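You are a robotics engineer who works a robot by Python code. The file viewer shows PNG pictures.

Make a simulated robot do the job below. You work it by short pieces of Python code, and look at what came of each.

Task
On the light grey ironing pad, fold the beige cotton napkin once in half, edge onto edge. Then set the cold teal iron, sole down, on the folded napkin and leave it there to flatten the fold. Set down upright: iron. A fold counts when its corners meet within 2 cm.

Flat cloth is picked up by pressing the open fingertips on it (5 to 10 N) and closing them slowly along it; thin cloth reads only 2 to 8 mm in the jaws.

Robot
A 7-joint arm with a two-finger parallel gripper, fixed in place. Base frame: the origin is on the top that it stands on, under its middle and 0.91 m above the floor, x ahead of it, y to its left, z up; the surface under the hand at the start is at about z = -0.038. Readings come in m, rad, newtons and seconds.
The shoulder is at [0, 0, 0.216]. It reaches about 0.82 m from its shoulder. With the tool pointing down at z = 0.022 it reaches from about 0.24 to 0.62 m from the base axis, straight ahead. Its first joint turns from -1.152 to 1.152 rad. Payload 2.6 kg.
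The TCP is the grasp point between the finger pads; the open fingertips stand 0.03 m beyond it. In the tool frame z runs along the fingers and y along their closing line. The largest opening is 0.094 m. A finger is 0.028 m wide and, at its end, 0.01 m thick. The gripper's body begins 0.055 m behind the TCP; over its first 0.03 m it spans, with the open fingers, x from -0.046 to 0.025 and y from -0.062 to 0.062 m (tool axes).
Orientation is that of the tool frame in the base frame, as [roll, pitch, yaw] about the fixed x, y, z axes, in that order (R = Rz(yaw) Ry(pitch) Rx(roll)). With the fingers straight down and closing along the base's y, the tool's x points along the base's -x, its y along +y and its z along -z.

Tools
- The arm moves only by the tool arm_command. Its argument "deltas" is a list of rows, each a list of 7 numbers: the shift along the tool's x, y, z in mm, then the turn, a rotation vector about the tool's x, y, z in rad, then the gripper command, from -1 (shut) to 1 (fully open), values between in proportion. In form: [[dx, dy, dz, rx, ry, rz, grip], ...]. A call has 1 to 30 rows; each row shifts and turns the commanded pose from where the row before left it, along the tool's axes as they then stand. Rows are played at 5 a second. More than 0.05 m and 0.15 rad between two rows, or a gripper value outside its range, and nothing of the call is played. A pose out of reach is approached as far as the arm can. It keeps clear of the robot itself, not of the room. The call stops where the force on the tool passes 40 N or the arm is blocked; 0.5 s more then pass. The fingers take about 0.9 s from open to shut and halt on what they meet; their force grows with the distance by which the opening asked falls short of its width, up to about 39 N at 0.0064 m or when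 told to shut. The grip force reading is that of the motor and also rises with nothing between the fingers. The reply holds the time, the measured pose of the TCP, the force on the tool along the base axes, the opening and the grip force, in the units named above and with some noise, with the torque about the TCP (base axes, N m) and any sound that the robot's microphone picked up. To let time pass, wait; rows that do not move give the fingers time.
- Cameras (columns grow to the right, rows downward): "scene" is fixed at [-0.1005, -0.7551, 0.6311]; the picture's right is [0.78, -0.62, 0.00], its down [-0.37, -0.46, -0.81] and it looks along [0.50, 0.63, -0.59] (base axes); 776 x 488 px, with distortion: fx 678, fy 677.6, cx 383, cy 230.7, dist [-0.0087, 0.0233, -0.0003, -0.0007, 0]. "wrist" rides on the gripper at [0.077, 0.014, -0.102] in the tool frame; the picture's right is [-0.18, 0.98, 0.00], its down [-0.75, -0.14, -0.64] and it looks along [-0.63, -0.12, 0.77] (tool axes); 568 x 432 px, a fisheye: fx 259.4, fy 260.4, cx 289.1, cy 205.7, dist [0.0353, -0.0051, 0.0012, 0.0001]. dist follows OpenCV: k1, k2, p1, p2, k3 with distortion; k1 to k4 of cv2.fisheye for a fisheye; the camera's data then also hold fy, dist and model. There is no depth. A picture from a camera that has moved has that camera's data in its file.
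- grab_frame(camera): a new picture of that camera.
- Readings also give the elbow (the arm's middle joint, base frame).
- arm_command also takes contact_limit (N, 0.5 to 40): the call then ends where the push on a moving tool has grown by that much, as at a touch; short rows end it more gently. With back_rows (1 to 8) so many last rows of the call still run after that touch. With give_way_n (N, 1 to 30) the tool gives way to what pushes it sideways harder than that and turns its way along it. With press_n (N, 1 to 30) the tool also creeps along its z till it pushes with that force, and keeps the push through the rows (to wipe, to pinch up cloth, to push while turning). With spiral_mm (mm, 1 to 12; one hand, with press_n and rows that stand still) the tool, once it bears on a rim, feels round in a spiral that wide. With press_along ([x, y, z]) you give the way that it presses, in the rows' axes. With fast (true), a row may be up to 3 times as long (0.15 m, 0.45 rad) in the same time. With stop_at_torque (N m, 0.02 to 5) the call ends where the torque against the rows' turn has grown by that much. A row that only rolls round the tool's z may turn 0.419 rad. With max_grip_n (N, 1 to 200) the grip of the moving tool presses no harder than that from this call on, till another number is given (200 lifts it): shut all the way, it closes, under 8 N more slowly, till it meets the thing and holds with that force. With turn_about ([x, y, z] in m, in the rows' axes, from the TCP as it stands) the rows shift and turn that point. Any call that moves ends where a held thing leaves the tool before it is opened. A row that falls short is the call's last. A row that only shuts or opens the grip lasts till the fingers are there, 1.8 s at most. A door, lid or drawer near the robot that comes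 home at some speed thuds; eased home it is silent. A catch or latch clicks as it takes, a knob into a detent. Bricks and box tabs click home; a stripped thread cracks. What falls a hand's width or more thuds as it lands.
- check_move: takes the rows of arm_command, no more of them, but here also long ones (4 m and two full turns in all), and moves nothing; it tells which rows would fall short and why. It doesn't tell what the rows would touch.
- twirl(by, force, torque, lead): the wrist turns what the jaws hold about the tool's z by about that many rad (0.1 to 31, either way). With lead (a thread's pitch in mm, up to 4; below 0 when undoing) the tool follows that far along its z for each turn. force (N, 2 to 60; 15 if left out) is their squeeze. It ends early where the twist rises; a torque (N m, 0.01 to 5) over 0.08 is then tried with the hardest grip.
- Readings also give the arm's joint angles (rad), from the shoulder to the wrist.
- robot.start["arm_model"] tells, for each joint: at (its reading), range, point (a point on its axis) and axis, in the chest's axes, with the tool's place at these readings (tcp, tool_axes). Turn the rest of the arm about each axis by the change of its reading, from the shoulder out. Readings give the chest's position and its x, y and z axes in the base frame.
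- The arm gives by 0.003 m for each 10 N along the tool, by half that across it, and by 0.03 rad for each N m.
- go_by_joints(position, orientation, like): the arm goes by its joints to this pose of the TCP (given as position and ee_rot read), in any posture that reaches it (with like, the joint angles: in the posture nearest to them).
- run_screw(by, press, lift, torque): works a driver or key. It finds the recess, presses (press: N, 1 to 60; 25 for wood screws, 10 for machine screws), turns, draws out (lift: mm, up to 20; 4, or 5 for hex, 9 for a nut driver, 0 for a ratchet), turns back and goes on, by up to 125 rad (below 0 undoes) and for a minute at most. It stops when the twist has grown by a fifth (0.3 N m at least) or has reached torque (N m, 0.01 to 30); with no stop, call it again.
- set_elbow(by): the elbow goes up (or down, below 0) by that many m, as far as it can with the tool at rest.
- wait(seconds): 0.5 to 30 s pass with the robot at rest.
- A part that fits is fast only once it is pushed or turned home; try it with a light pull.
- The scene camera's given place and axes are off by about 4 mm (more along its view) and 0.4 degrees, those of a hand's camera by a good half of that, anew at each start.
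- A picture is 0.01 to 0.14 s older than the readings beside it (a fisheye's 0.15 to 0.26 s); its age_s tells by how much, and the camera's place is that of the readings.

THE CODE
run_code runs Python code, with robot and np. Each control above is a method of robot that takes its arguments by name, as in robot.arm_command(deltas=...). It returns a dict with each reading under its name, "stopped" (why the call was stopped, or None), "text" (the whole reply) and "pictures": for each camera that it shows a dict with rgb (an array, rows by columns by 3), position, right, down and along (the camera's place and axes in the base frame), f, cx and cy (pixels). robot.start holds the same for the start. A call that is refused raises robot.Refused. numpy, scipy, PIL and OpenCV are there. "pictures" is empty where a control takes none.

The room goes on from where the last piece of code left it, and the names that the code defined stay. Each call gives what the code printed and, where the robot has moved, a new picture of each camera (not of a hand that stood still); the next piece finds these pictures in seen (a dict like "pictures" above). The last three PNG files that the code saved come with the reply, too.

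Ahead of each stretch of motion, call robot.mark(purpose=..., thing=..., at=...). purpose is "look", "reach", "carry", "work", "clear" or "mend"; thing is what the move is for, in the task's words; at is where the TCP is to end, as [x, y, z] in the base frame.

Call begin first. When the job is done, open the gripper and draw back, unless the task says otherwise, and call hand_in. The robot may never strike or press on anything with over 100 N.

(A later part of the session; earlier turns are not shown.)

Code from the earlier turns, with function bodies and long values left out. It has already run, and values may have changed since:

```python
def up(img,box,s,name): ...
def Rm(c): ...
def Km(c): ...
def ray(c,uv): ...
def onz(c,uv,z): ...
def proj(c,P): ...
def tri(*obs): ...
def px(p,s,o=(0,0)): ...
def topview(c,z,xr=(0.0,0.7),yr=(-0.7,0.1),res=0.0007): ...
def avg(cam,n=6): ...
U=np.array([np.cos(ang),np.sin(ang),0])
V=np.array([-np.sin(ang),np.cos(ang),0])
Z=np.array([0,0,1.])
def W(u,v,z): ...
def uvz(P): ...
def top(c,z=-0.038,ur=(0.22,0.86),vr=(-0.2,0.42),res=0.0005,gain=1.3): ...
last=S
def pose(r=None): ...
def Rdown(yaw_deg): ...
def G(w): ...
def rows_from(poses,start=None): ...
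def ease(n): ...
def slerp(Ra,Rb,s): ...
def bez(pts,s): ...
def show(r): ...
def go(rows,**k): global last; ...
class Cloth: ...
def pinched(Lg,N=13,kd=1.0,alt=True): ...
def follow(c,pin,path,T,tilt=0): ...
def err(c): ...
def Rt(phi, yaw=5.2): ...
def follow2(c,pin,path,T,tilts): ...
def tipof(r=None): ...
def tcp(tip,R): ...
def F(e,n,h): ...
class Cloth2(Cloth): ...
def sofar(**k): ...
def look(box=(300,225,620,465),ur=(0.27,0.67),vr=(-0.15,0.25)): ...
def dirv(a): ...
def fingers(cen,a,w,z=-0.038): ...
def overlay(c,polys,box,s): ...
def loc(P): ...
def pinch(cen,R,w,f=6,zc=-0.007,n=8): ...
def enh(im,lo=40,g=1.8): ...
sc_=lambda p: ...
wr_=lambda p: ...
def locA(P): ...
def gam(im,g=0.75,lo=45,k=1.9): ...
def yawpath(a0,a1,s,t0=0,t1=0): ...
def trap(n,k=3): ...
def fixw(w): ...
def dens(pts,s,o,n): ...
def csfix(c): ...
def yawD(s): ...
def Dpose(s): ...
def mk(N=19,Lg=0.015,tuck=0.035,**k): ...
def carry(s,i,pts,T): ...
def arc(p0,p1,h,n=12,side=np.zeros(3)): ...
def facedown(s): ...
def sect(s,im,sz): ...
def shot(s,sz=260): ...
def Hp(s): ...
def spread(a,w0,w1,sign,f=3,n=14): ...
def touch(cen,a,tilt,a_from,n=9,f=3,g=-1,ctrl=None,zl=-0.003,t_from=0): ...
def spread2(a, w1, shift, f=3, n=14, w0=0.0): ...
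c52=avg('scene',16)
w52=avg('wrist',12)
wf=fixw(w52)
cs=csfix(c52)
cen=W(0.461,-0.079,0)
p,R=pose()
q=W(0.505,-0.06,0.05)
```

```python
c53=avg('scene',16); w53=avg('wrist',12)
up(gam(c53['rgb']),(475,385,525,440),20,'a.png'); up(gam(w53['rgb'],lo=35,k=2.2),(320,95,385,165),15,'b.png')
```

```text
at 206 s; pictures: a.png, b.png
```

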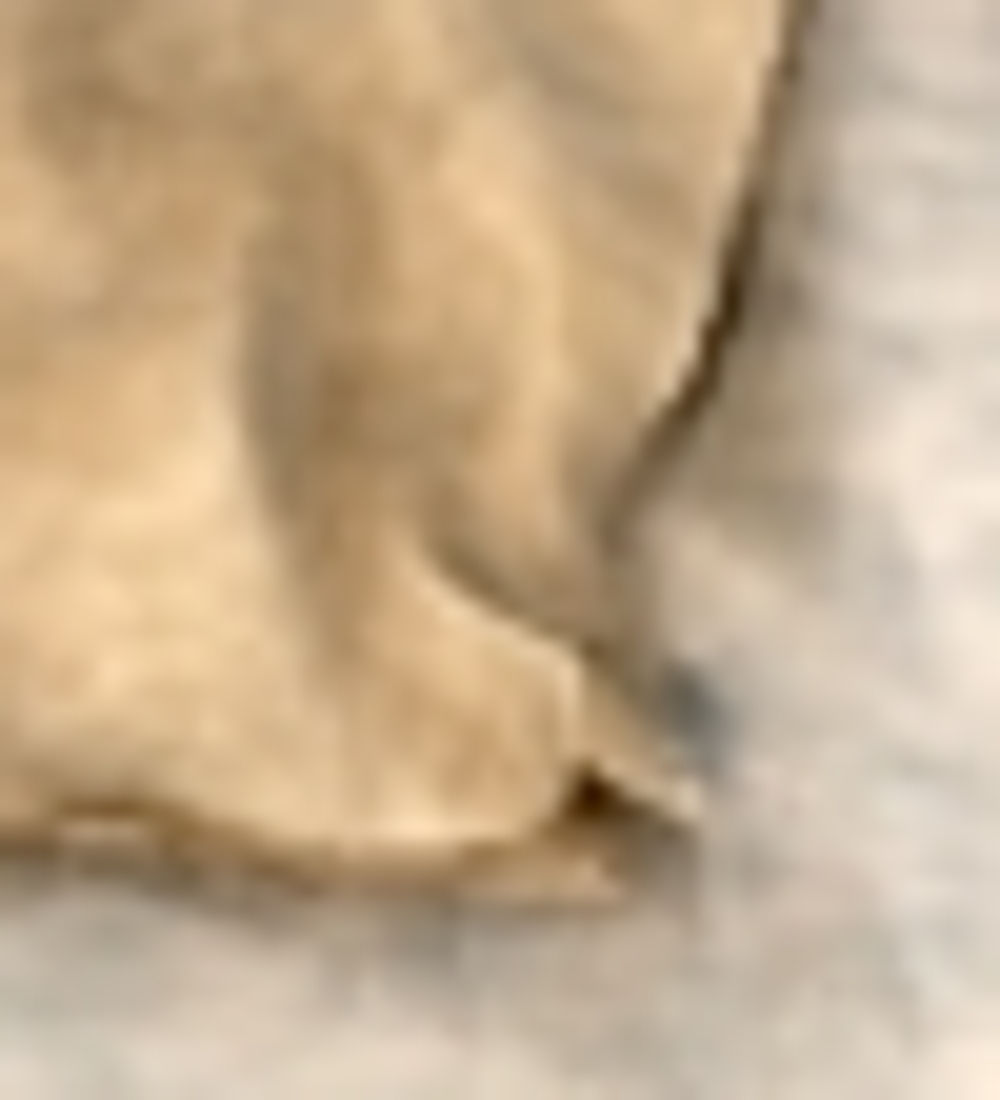

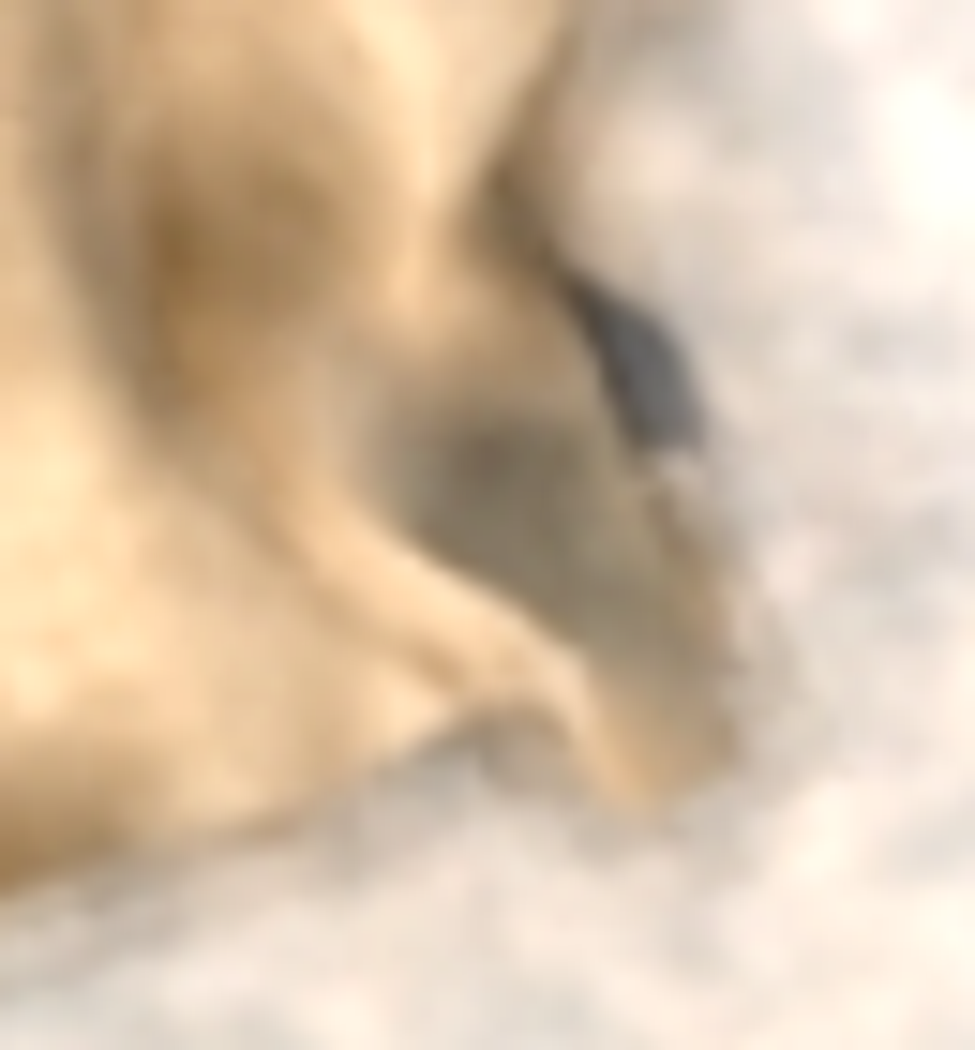

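```python
wf=fixw(w53); cs=csfix(c53)
Cn=onz(cs,px((625,895),20,(475,385)),-0.036); print('C',uvz(Cn))
for nm,s_,w_ in [('Dtip a',(700,815),(655,820)),('Dtip b',(700,800),(738,750))]:
    P,e_=tri((cs,px(s_,20,(475,385))),(wf,px(w_,15,(320,95)))); print(nm,uvz(P)+[0,0,0.038],e_,np.linalg.norm(P-Cn))
p,R=pose(); q=W(0.52,0.15,0.10)
robot.mark(purpose='reach',thing='cold teal iron',at=list(map(float,q)))
go(rows_from([(bez([p,p*[1,1,0]+Z*0.09,q],s),yawpath(-192,-130,s,1.2,0),G(0.07)) for s in trap(13,3)]))
c54,w54=look(box=(370,220,610,445))
```

```text
C [ 0.5523 -0.095  -0.036 ]
Dtip a [ 0.5544 -0.0957  0.0106] [0.0013 0.0013] 0.008894115781467878
Dtip b [ 0.5572 -0.0936  0.0096] [0.0012 0.0012] 0.009164559745802964
stopped None t 209.0 uvz [0.5188 0.1501 0.0981] rot [-3.136, 0.002, 1.697] F [0.6, 0.9, -0.2] M [0.0, -0.02, -0.01] w 0.07 gf 0.0 q [0.182, 0.895, -0.531, 1.166, 0.031, 1.408, 0.34]
  > joints allow a turn about the tool's z of: [3.84, -3.84]
at 209 s; pictures: scene, wrist, a.png, b.png, c.png
```

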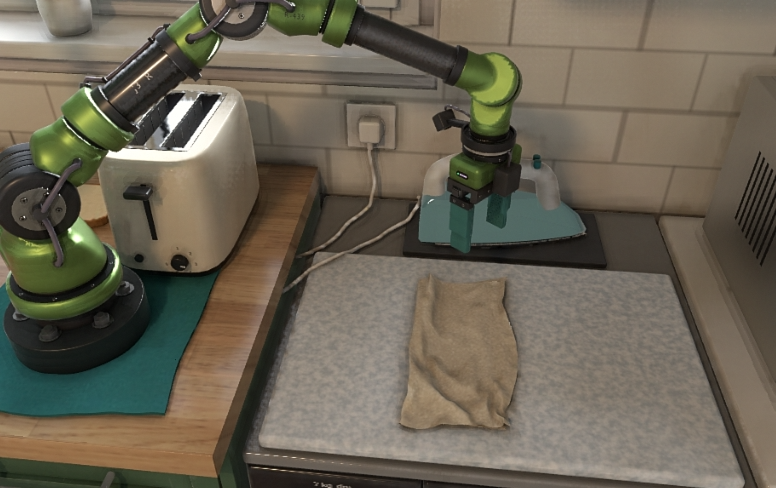

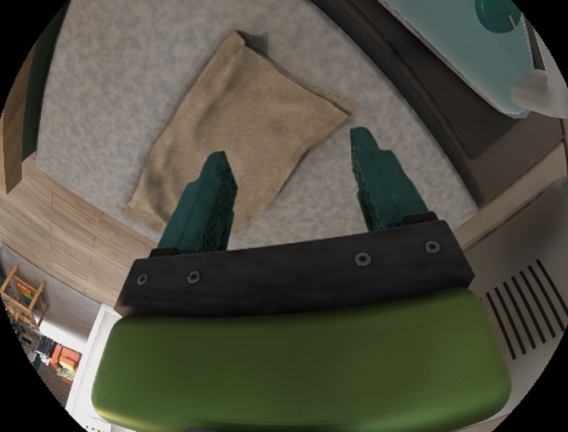

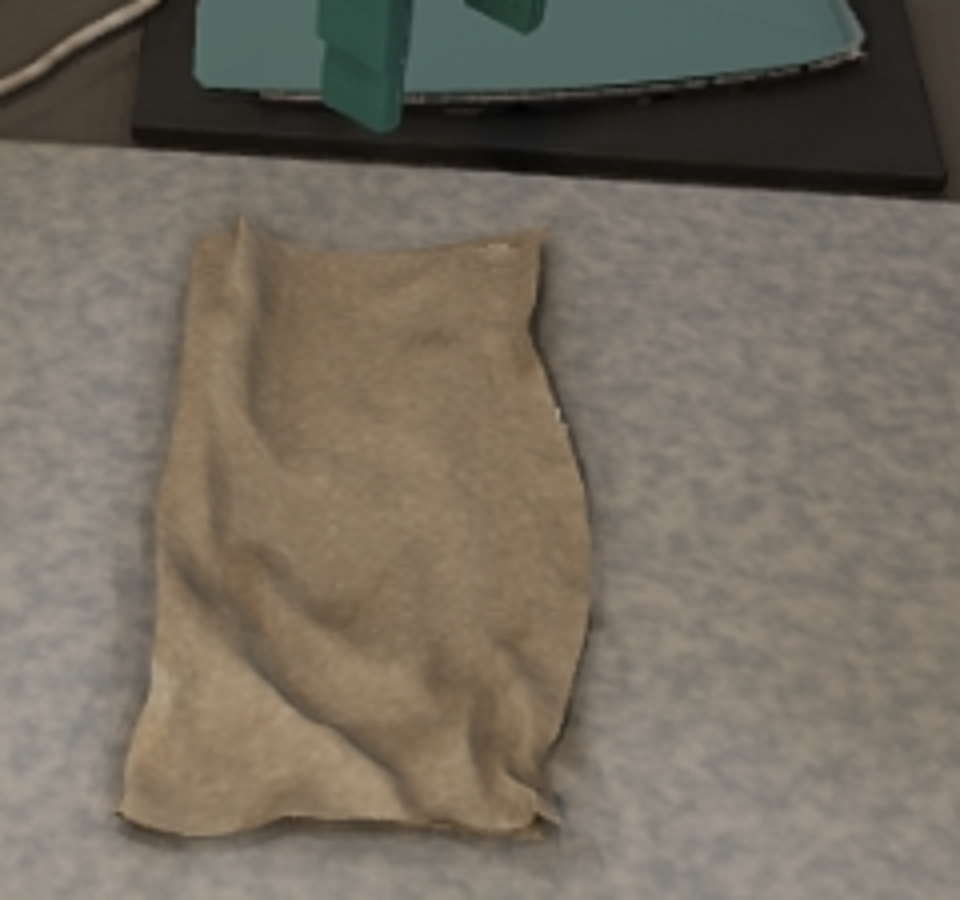

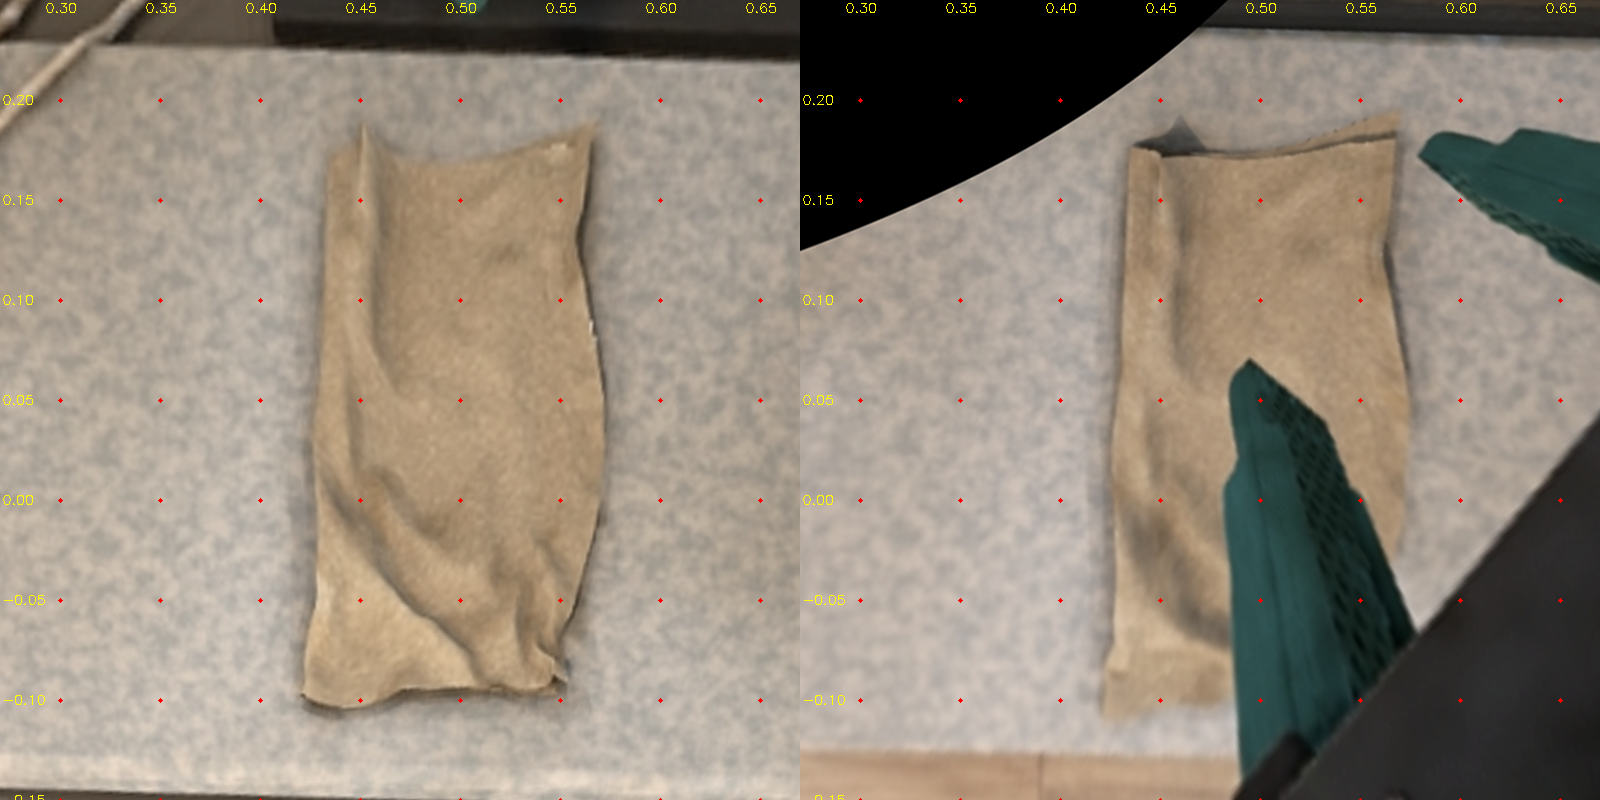

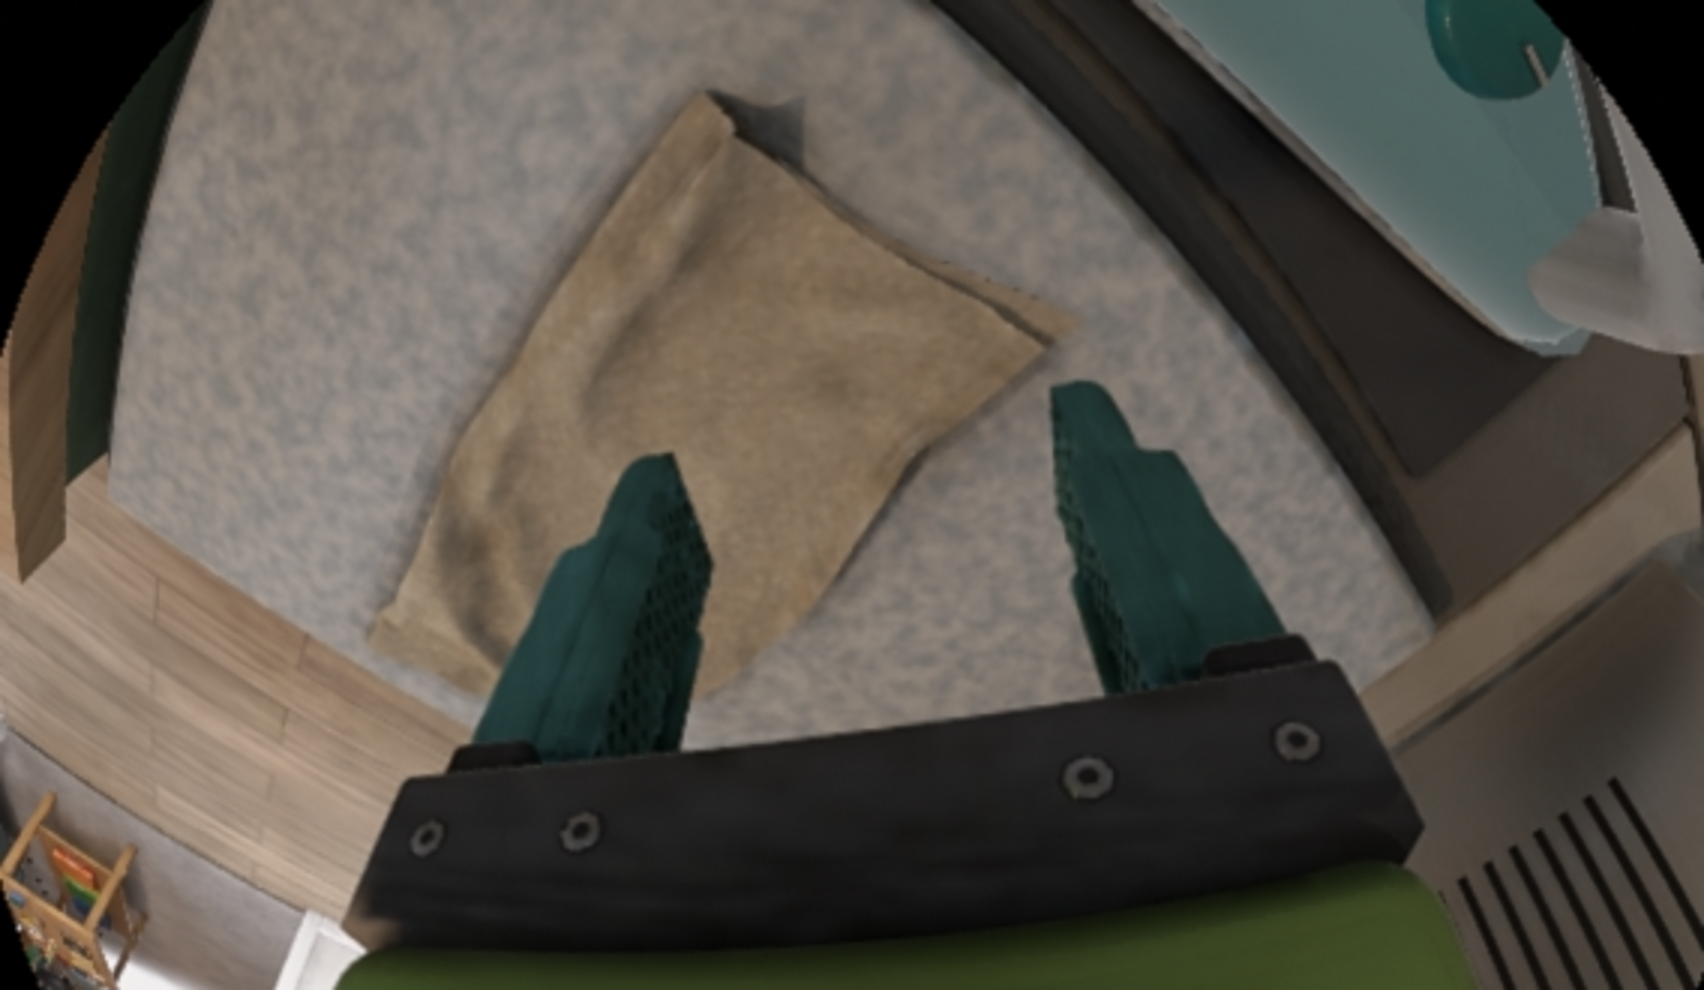

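```python
cen=W(0.523,0.154,0)
p,_=pose()
touch(cen,-178,-1.2,-130,n=12,ctrl=[p,cen+Z*0.07,cen+Z*0.035,cen+Z*0.006])
spread2(182,0.094,U*-0.002+V*0.008,n=13)
c55,w55=look(box=(370,220,610,445))
```

```text
stopped None t 212.2 uvz [ 0.5232  0.1547 -0.0003] rot [-3.127, -0.006, 0.847] F [0.7, -0.2, -0.8] M [-0.01, 0.01, 0.03] w 0.0 gf 26.9 q [0.124, 1.121, -0.658, 1.168, 0.33, 1.272, 1.117]
  > joints allow a turn about the tool's z of: [2.443, -4.712]
stopped None t 213.3 uvz [ 0.5217  0.1544 -0.0052] rot [-3.127, -0.004, 0.849] F [0.7, -0.6, 0.1] M [0.0, 0.03, 0.0] w 0.0 gf 26.6 q [0.126, 1.129, -0.654, 1.168, 0.337, 1.26, 1.119]
  > mean force: [0.11, -0.29, 0.07]
  > joints allow a turn about the tool's z of: [2.443, -4.712]
stopped None t 218.4 uvz [ 0.4744  0.1616 -0.0053] rot [-3.129, -0.008, 0.849] F [0.8, -0.2, 2.9] M [-0.11, -0.12, -0.02] w 0.0936 gf 0.3 q [0.017, 1.012, -0.651, 1.433, 0.398, 1.112, 1.126]
  > joints allow a turn about the tool's z of: [2.793, -4.887]
at 218 s; pictures: scene, wrist, a.png, b.png, c.png
```

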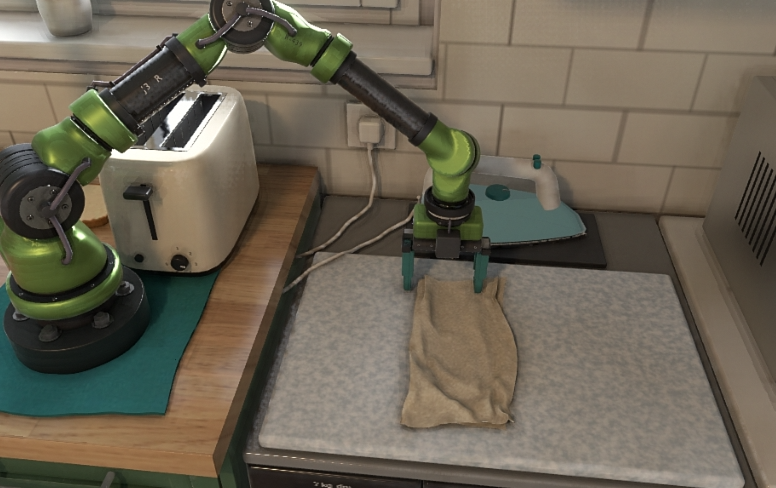

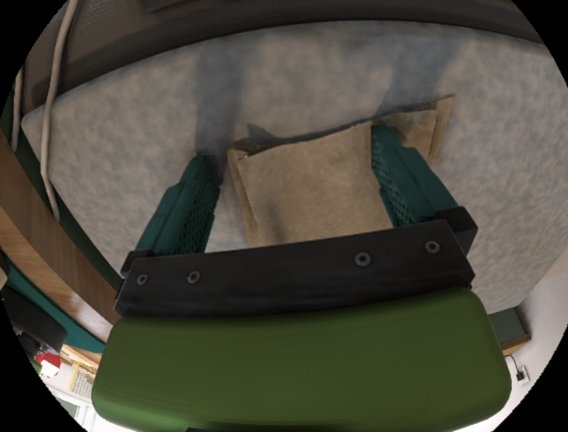

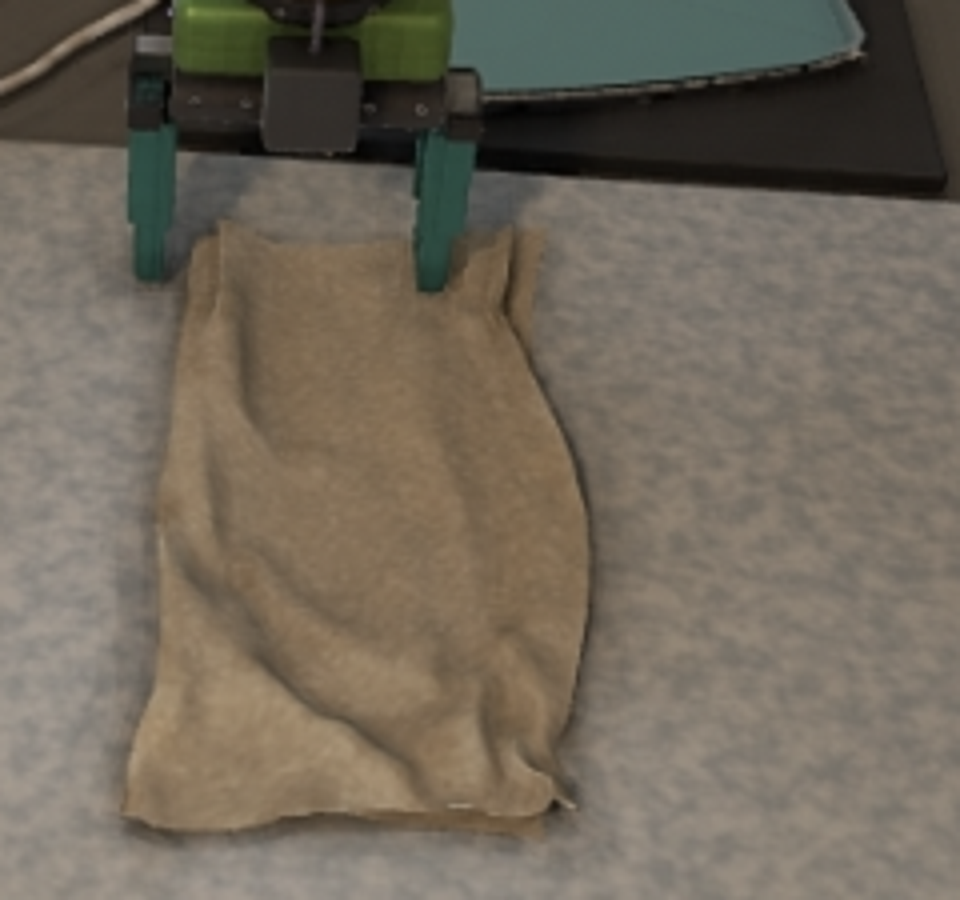

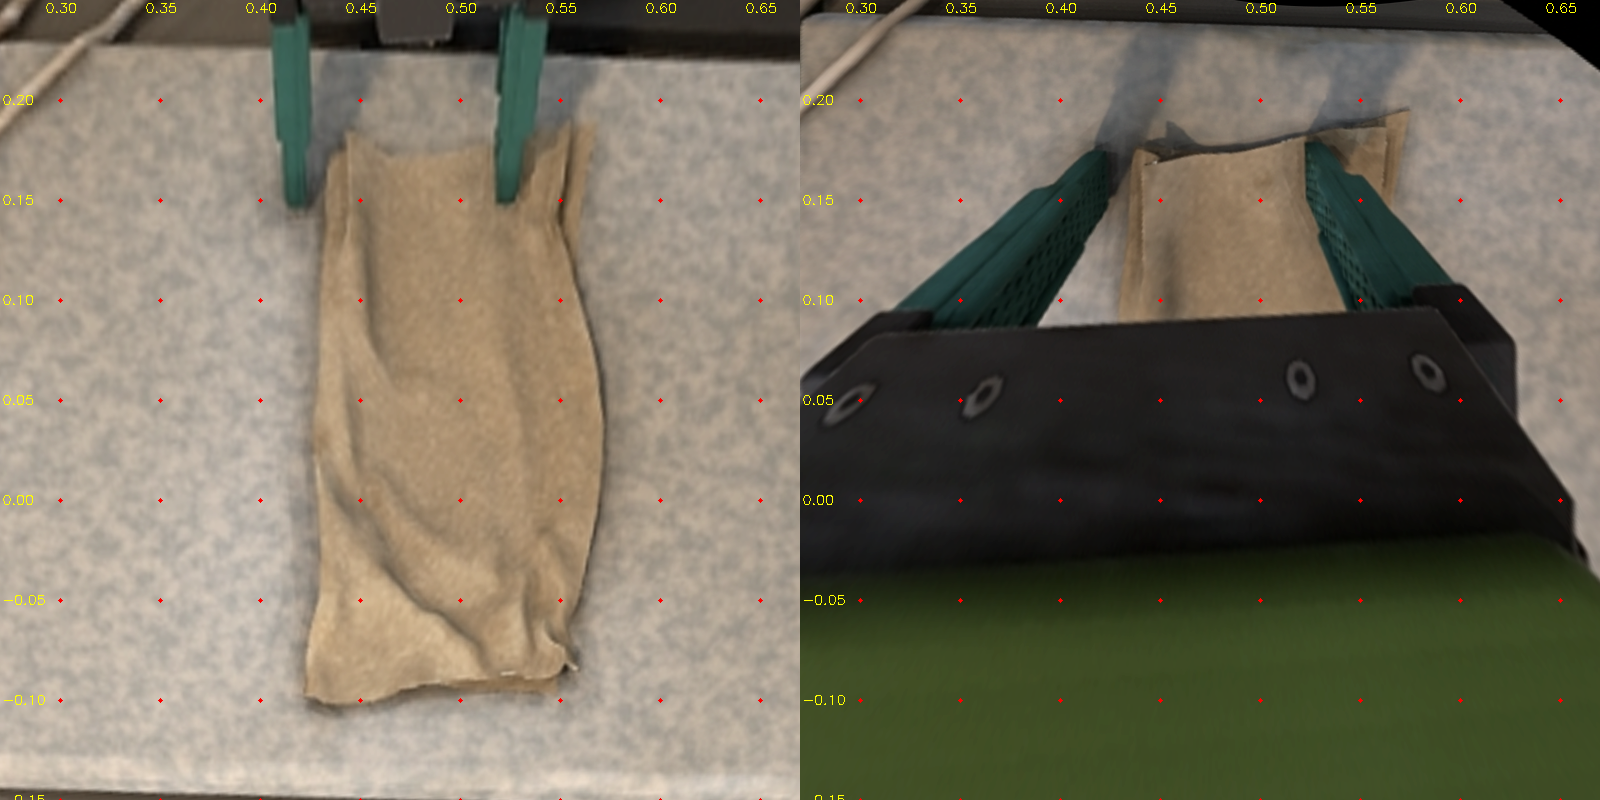

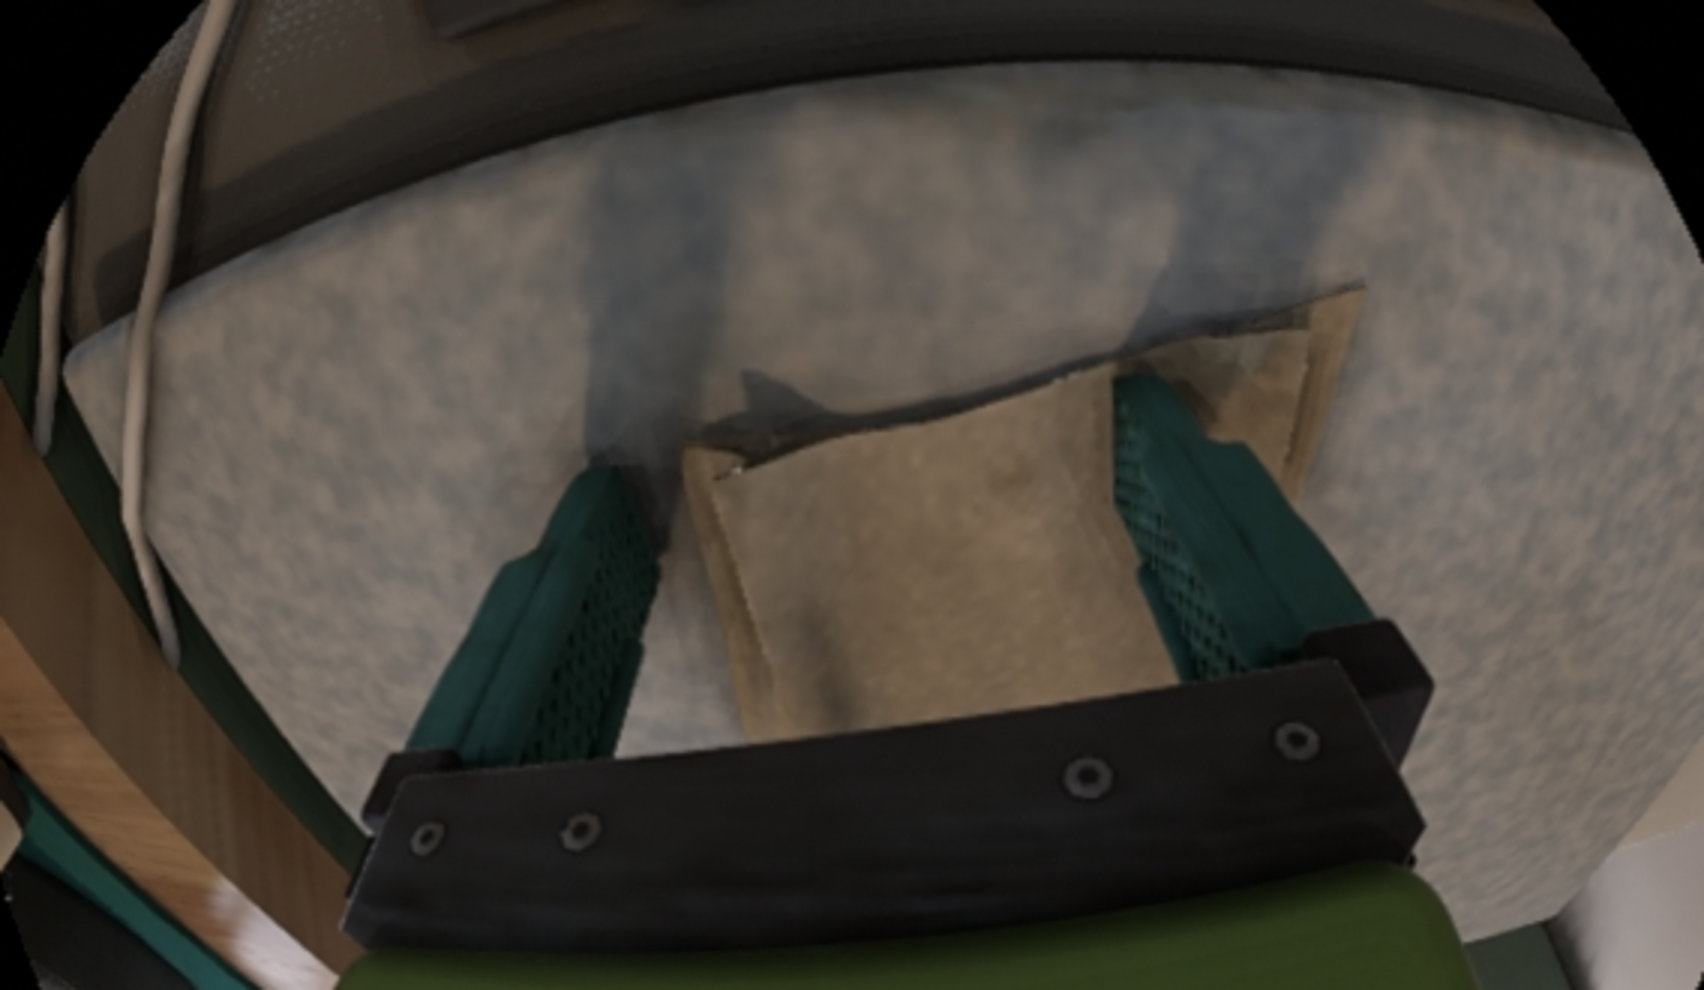

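```python
c56,w56=look()
print(last.get('wrist_force'), uvz(pose()[0]))
```

```text
[0.8, -0.2, 2.9] [ 0.4744  0.1616 -0.0053]
at 218 s; pictures: a.png, b.png, c.png
```

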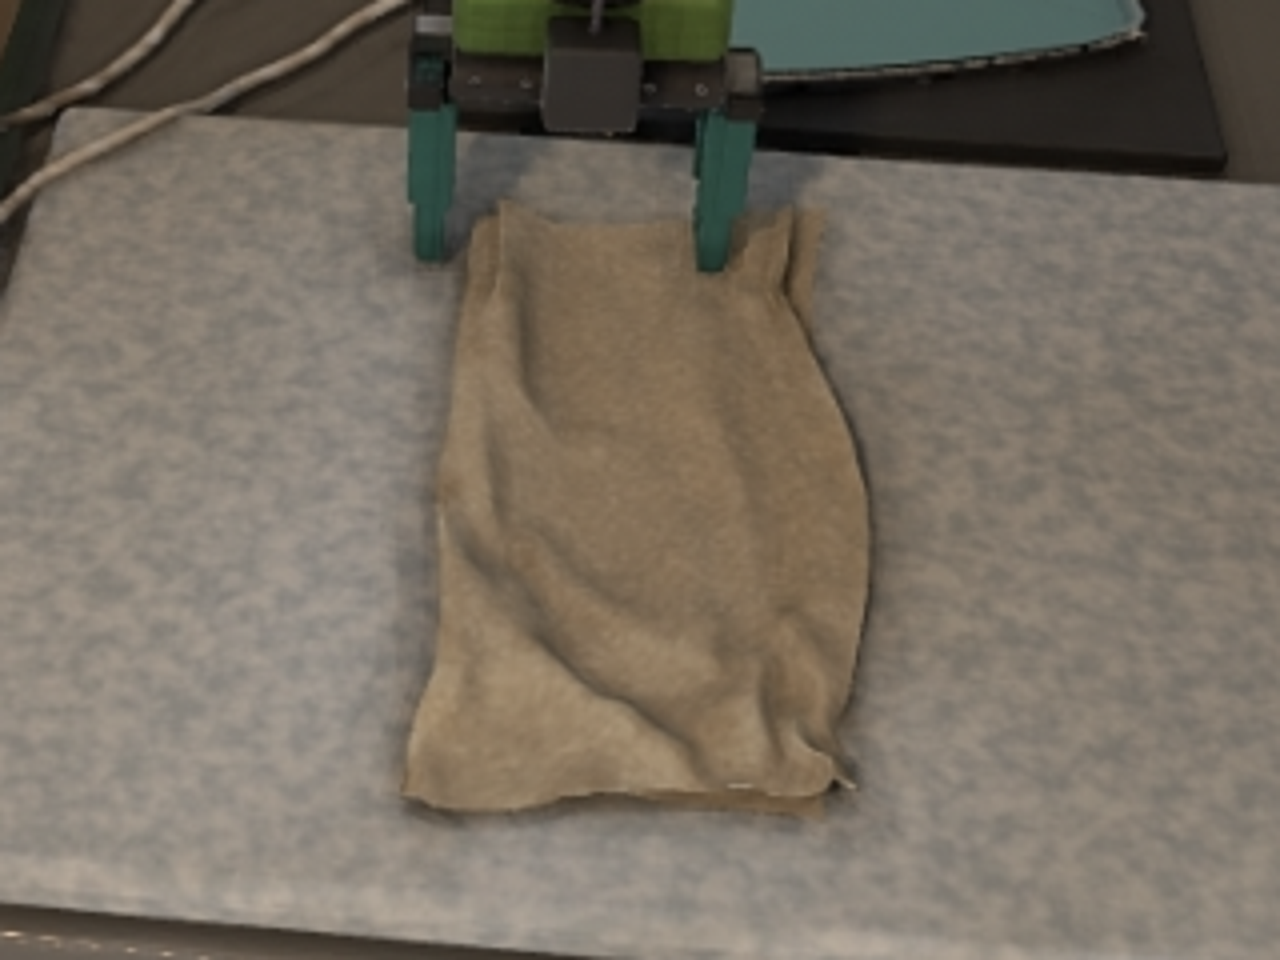

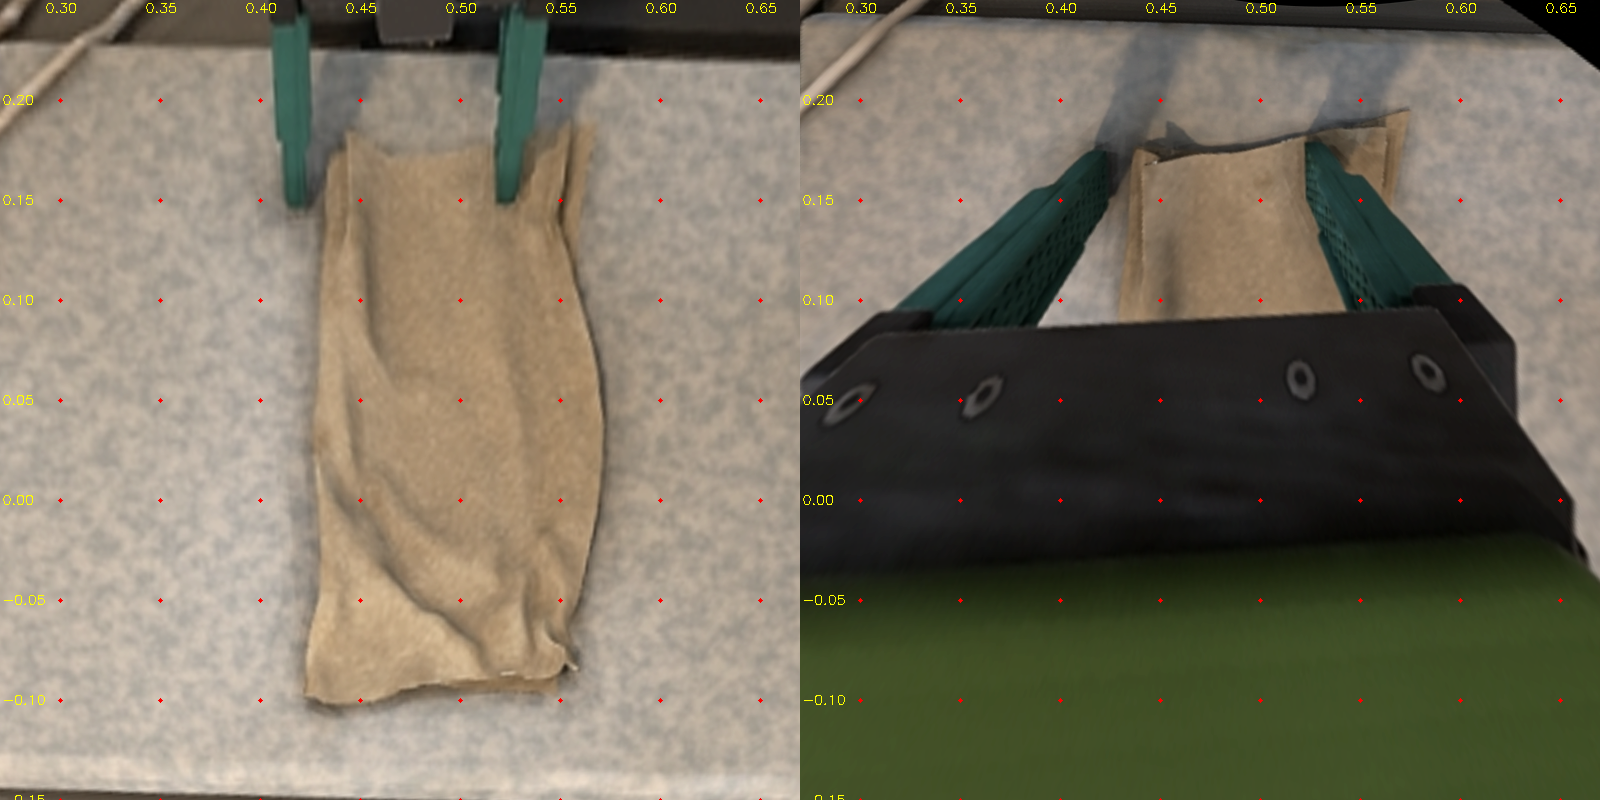

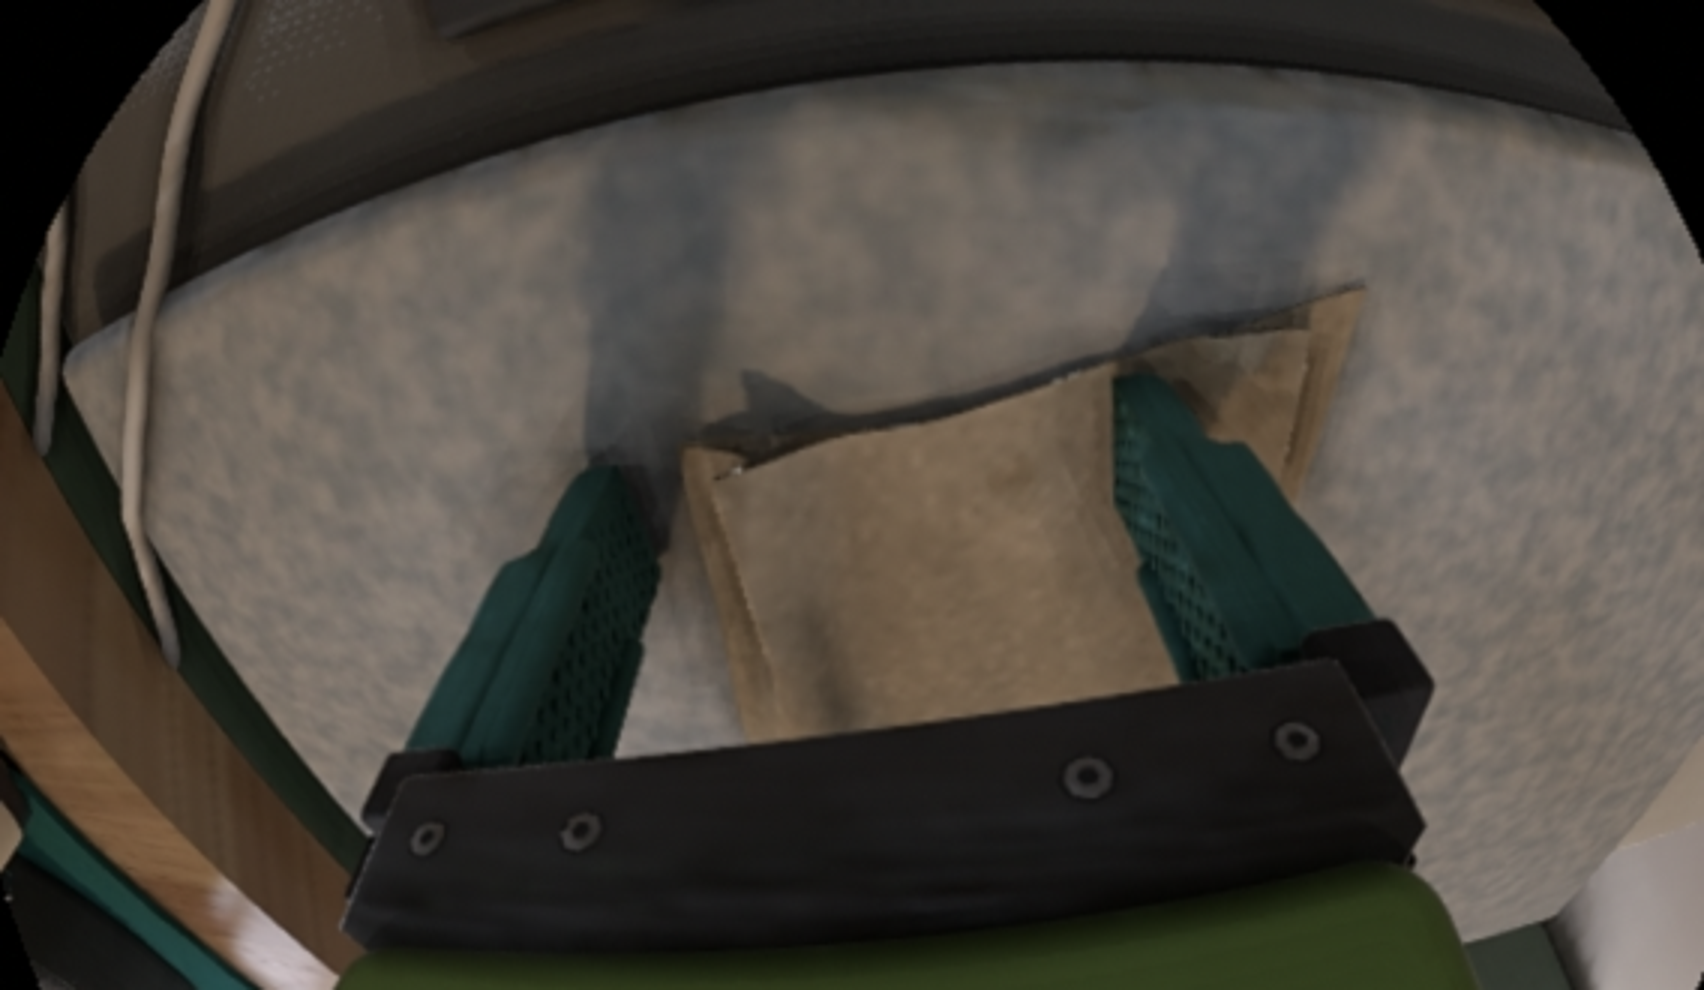

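```python
p,R=pose()
d=U*0.009+V*0.003
robot.mark(purpose='mend',thing='beige cotton napkin',at=list(map(float,p+d)))
go(rows_from([(p+d*s,R,1) for s in trap(5,2)]),press_n=3)
c57,w57=look()
```

```text
stopped None t 219.8 uvz [ 0.4828  0.1646 -0.0063] rot [-3.124, -0.007, 0.848] F [-0.9, 1.0, 4.5] M [-0.08, -0.15, 0.02] w 0.0933 gf 0.0 q [0.031, 1.035, -0.651, 1.381, 0.384, 1.145, 1.133]
  > joints allow a turn about the tool's z of: [2.793, -4.887]
at 220 s; pictures: scene, wrist, a.png, b.png, c.png
```

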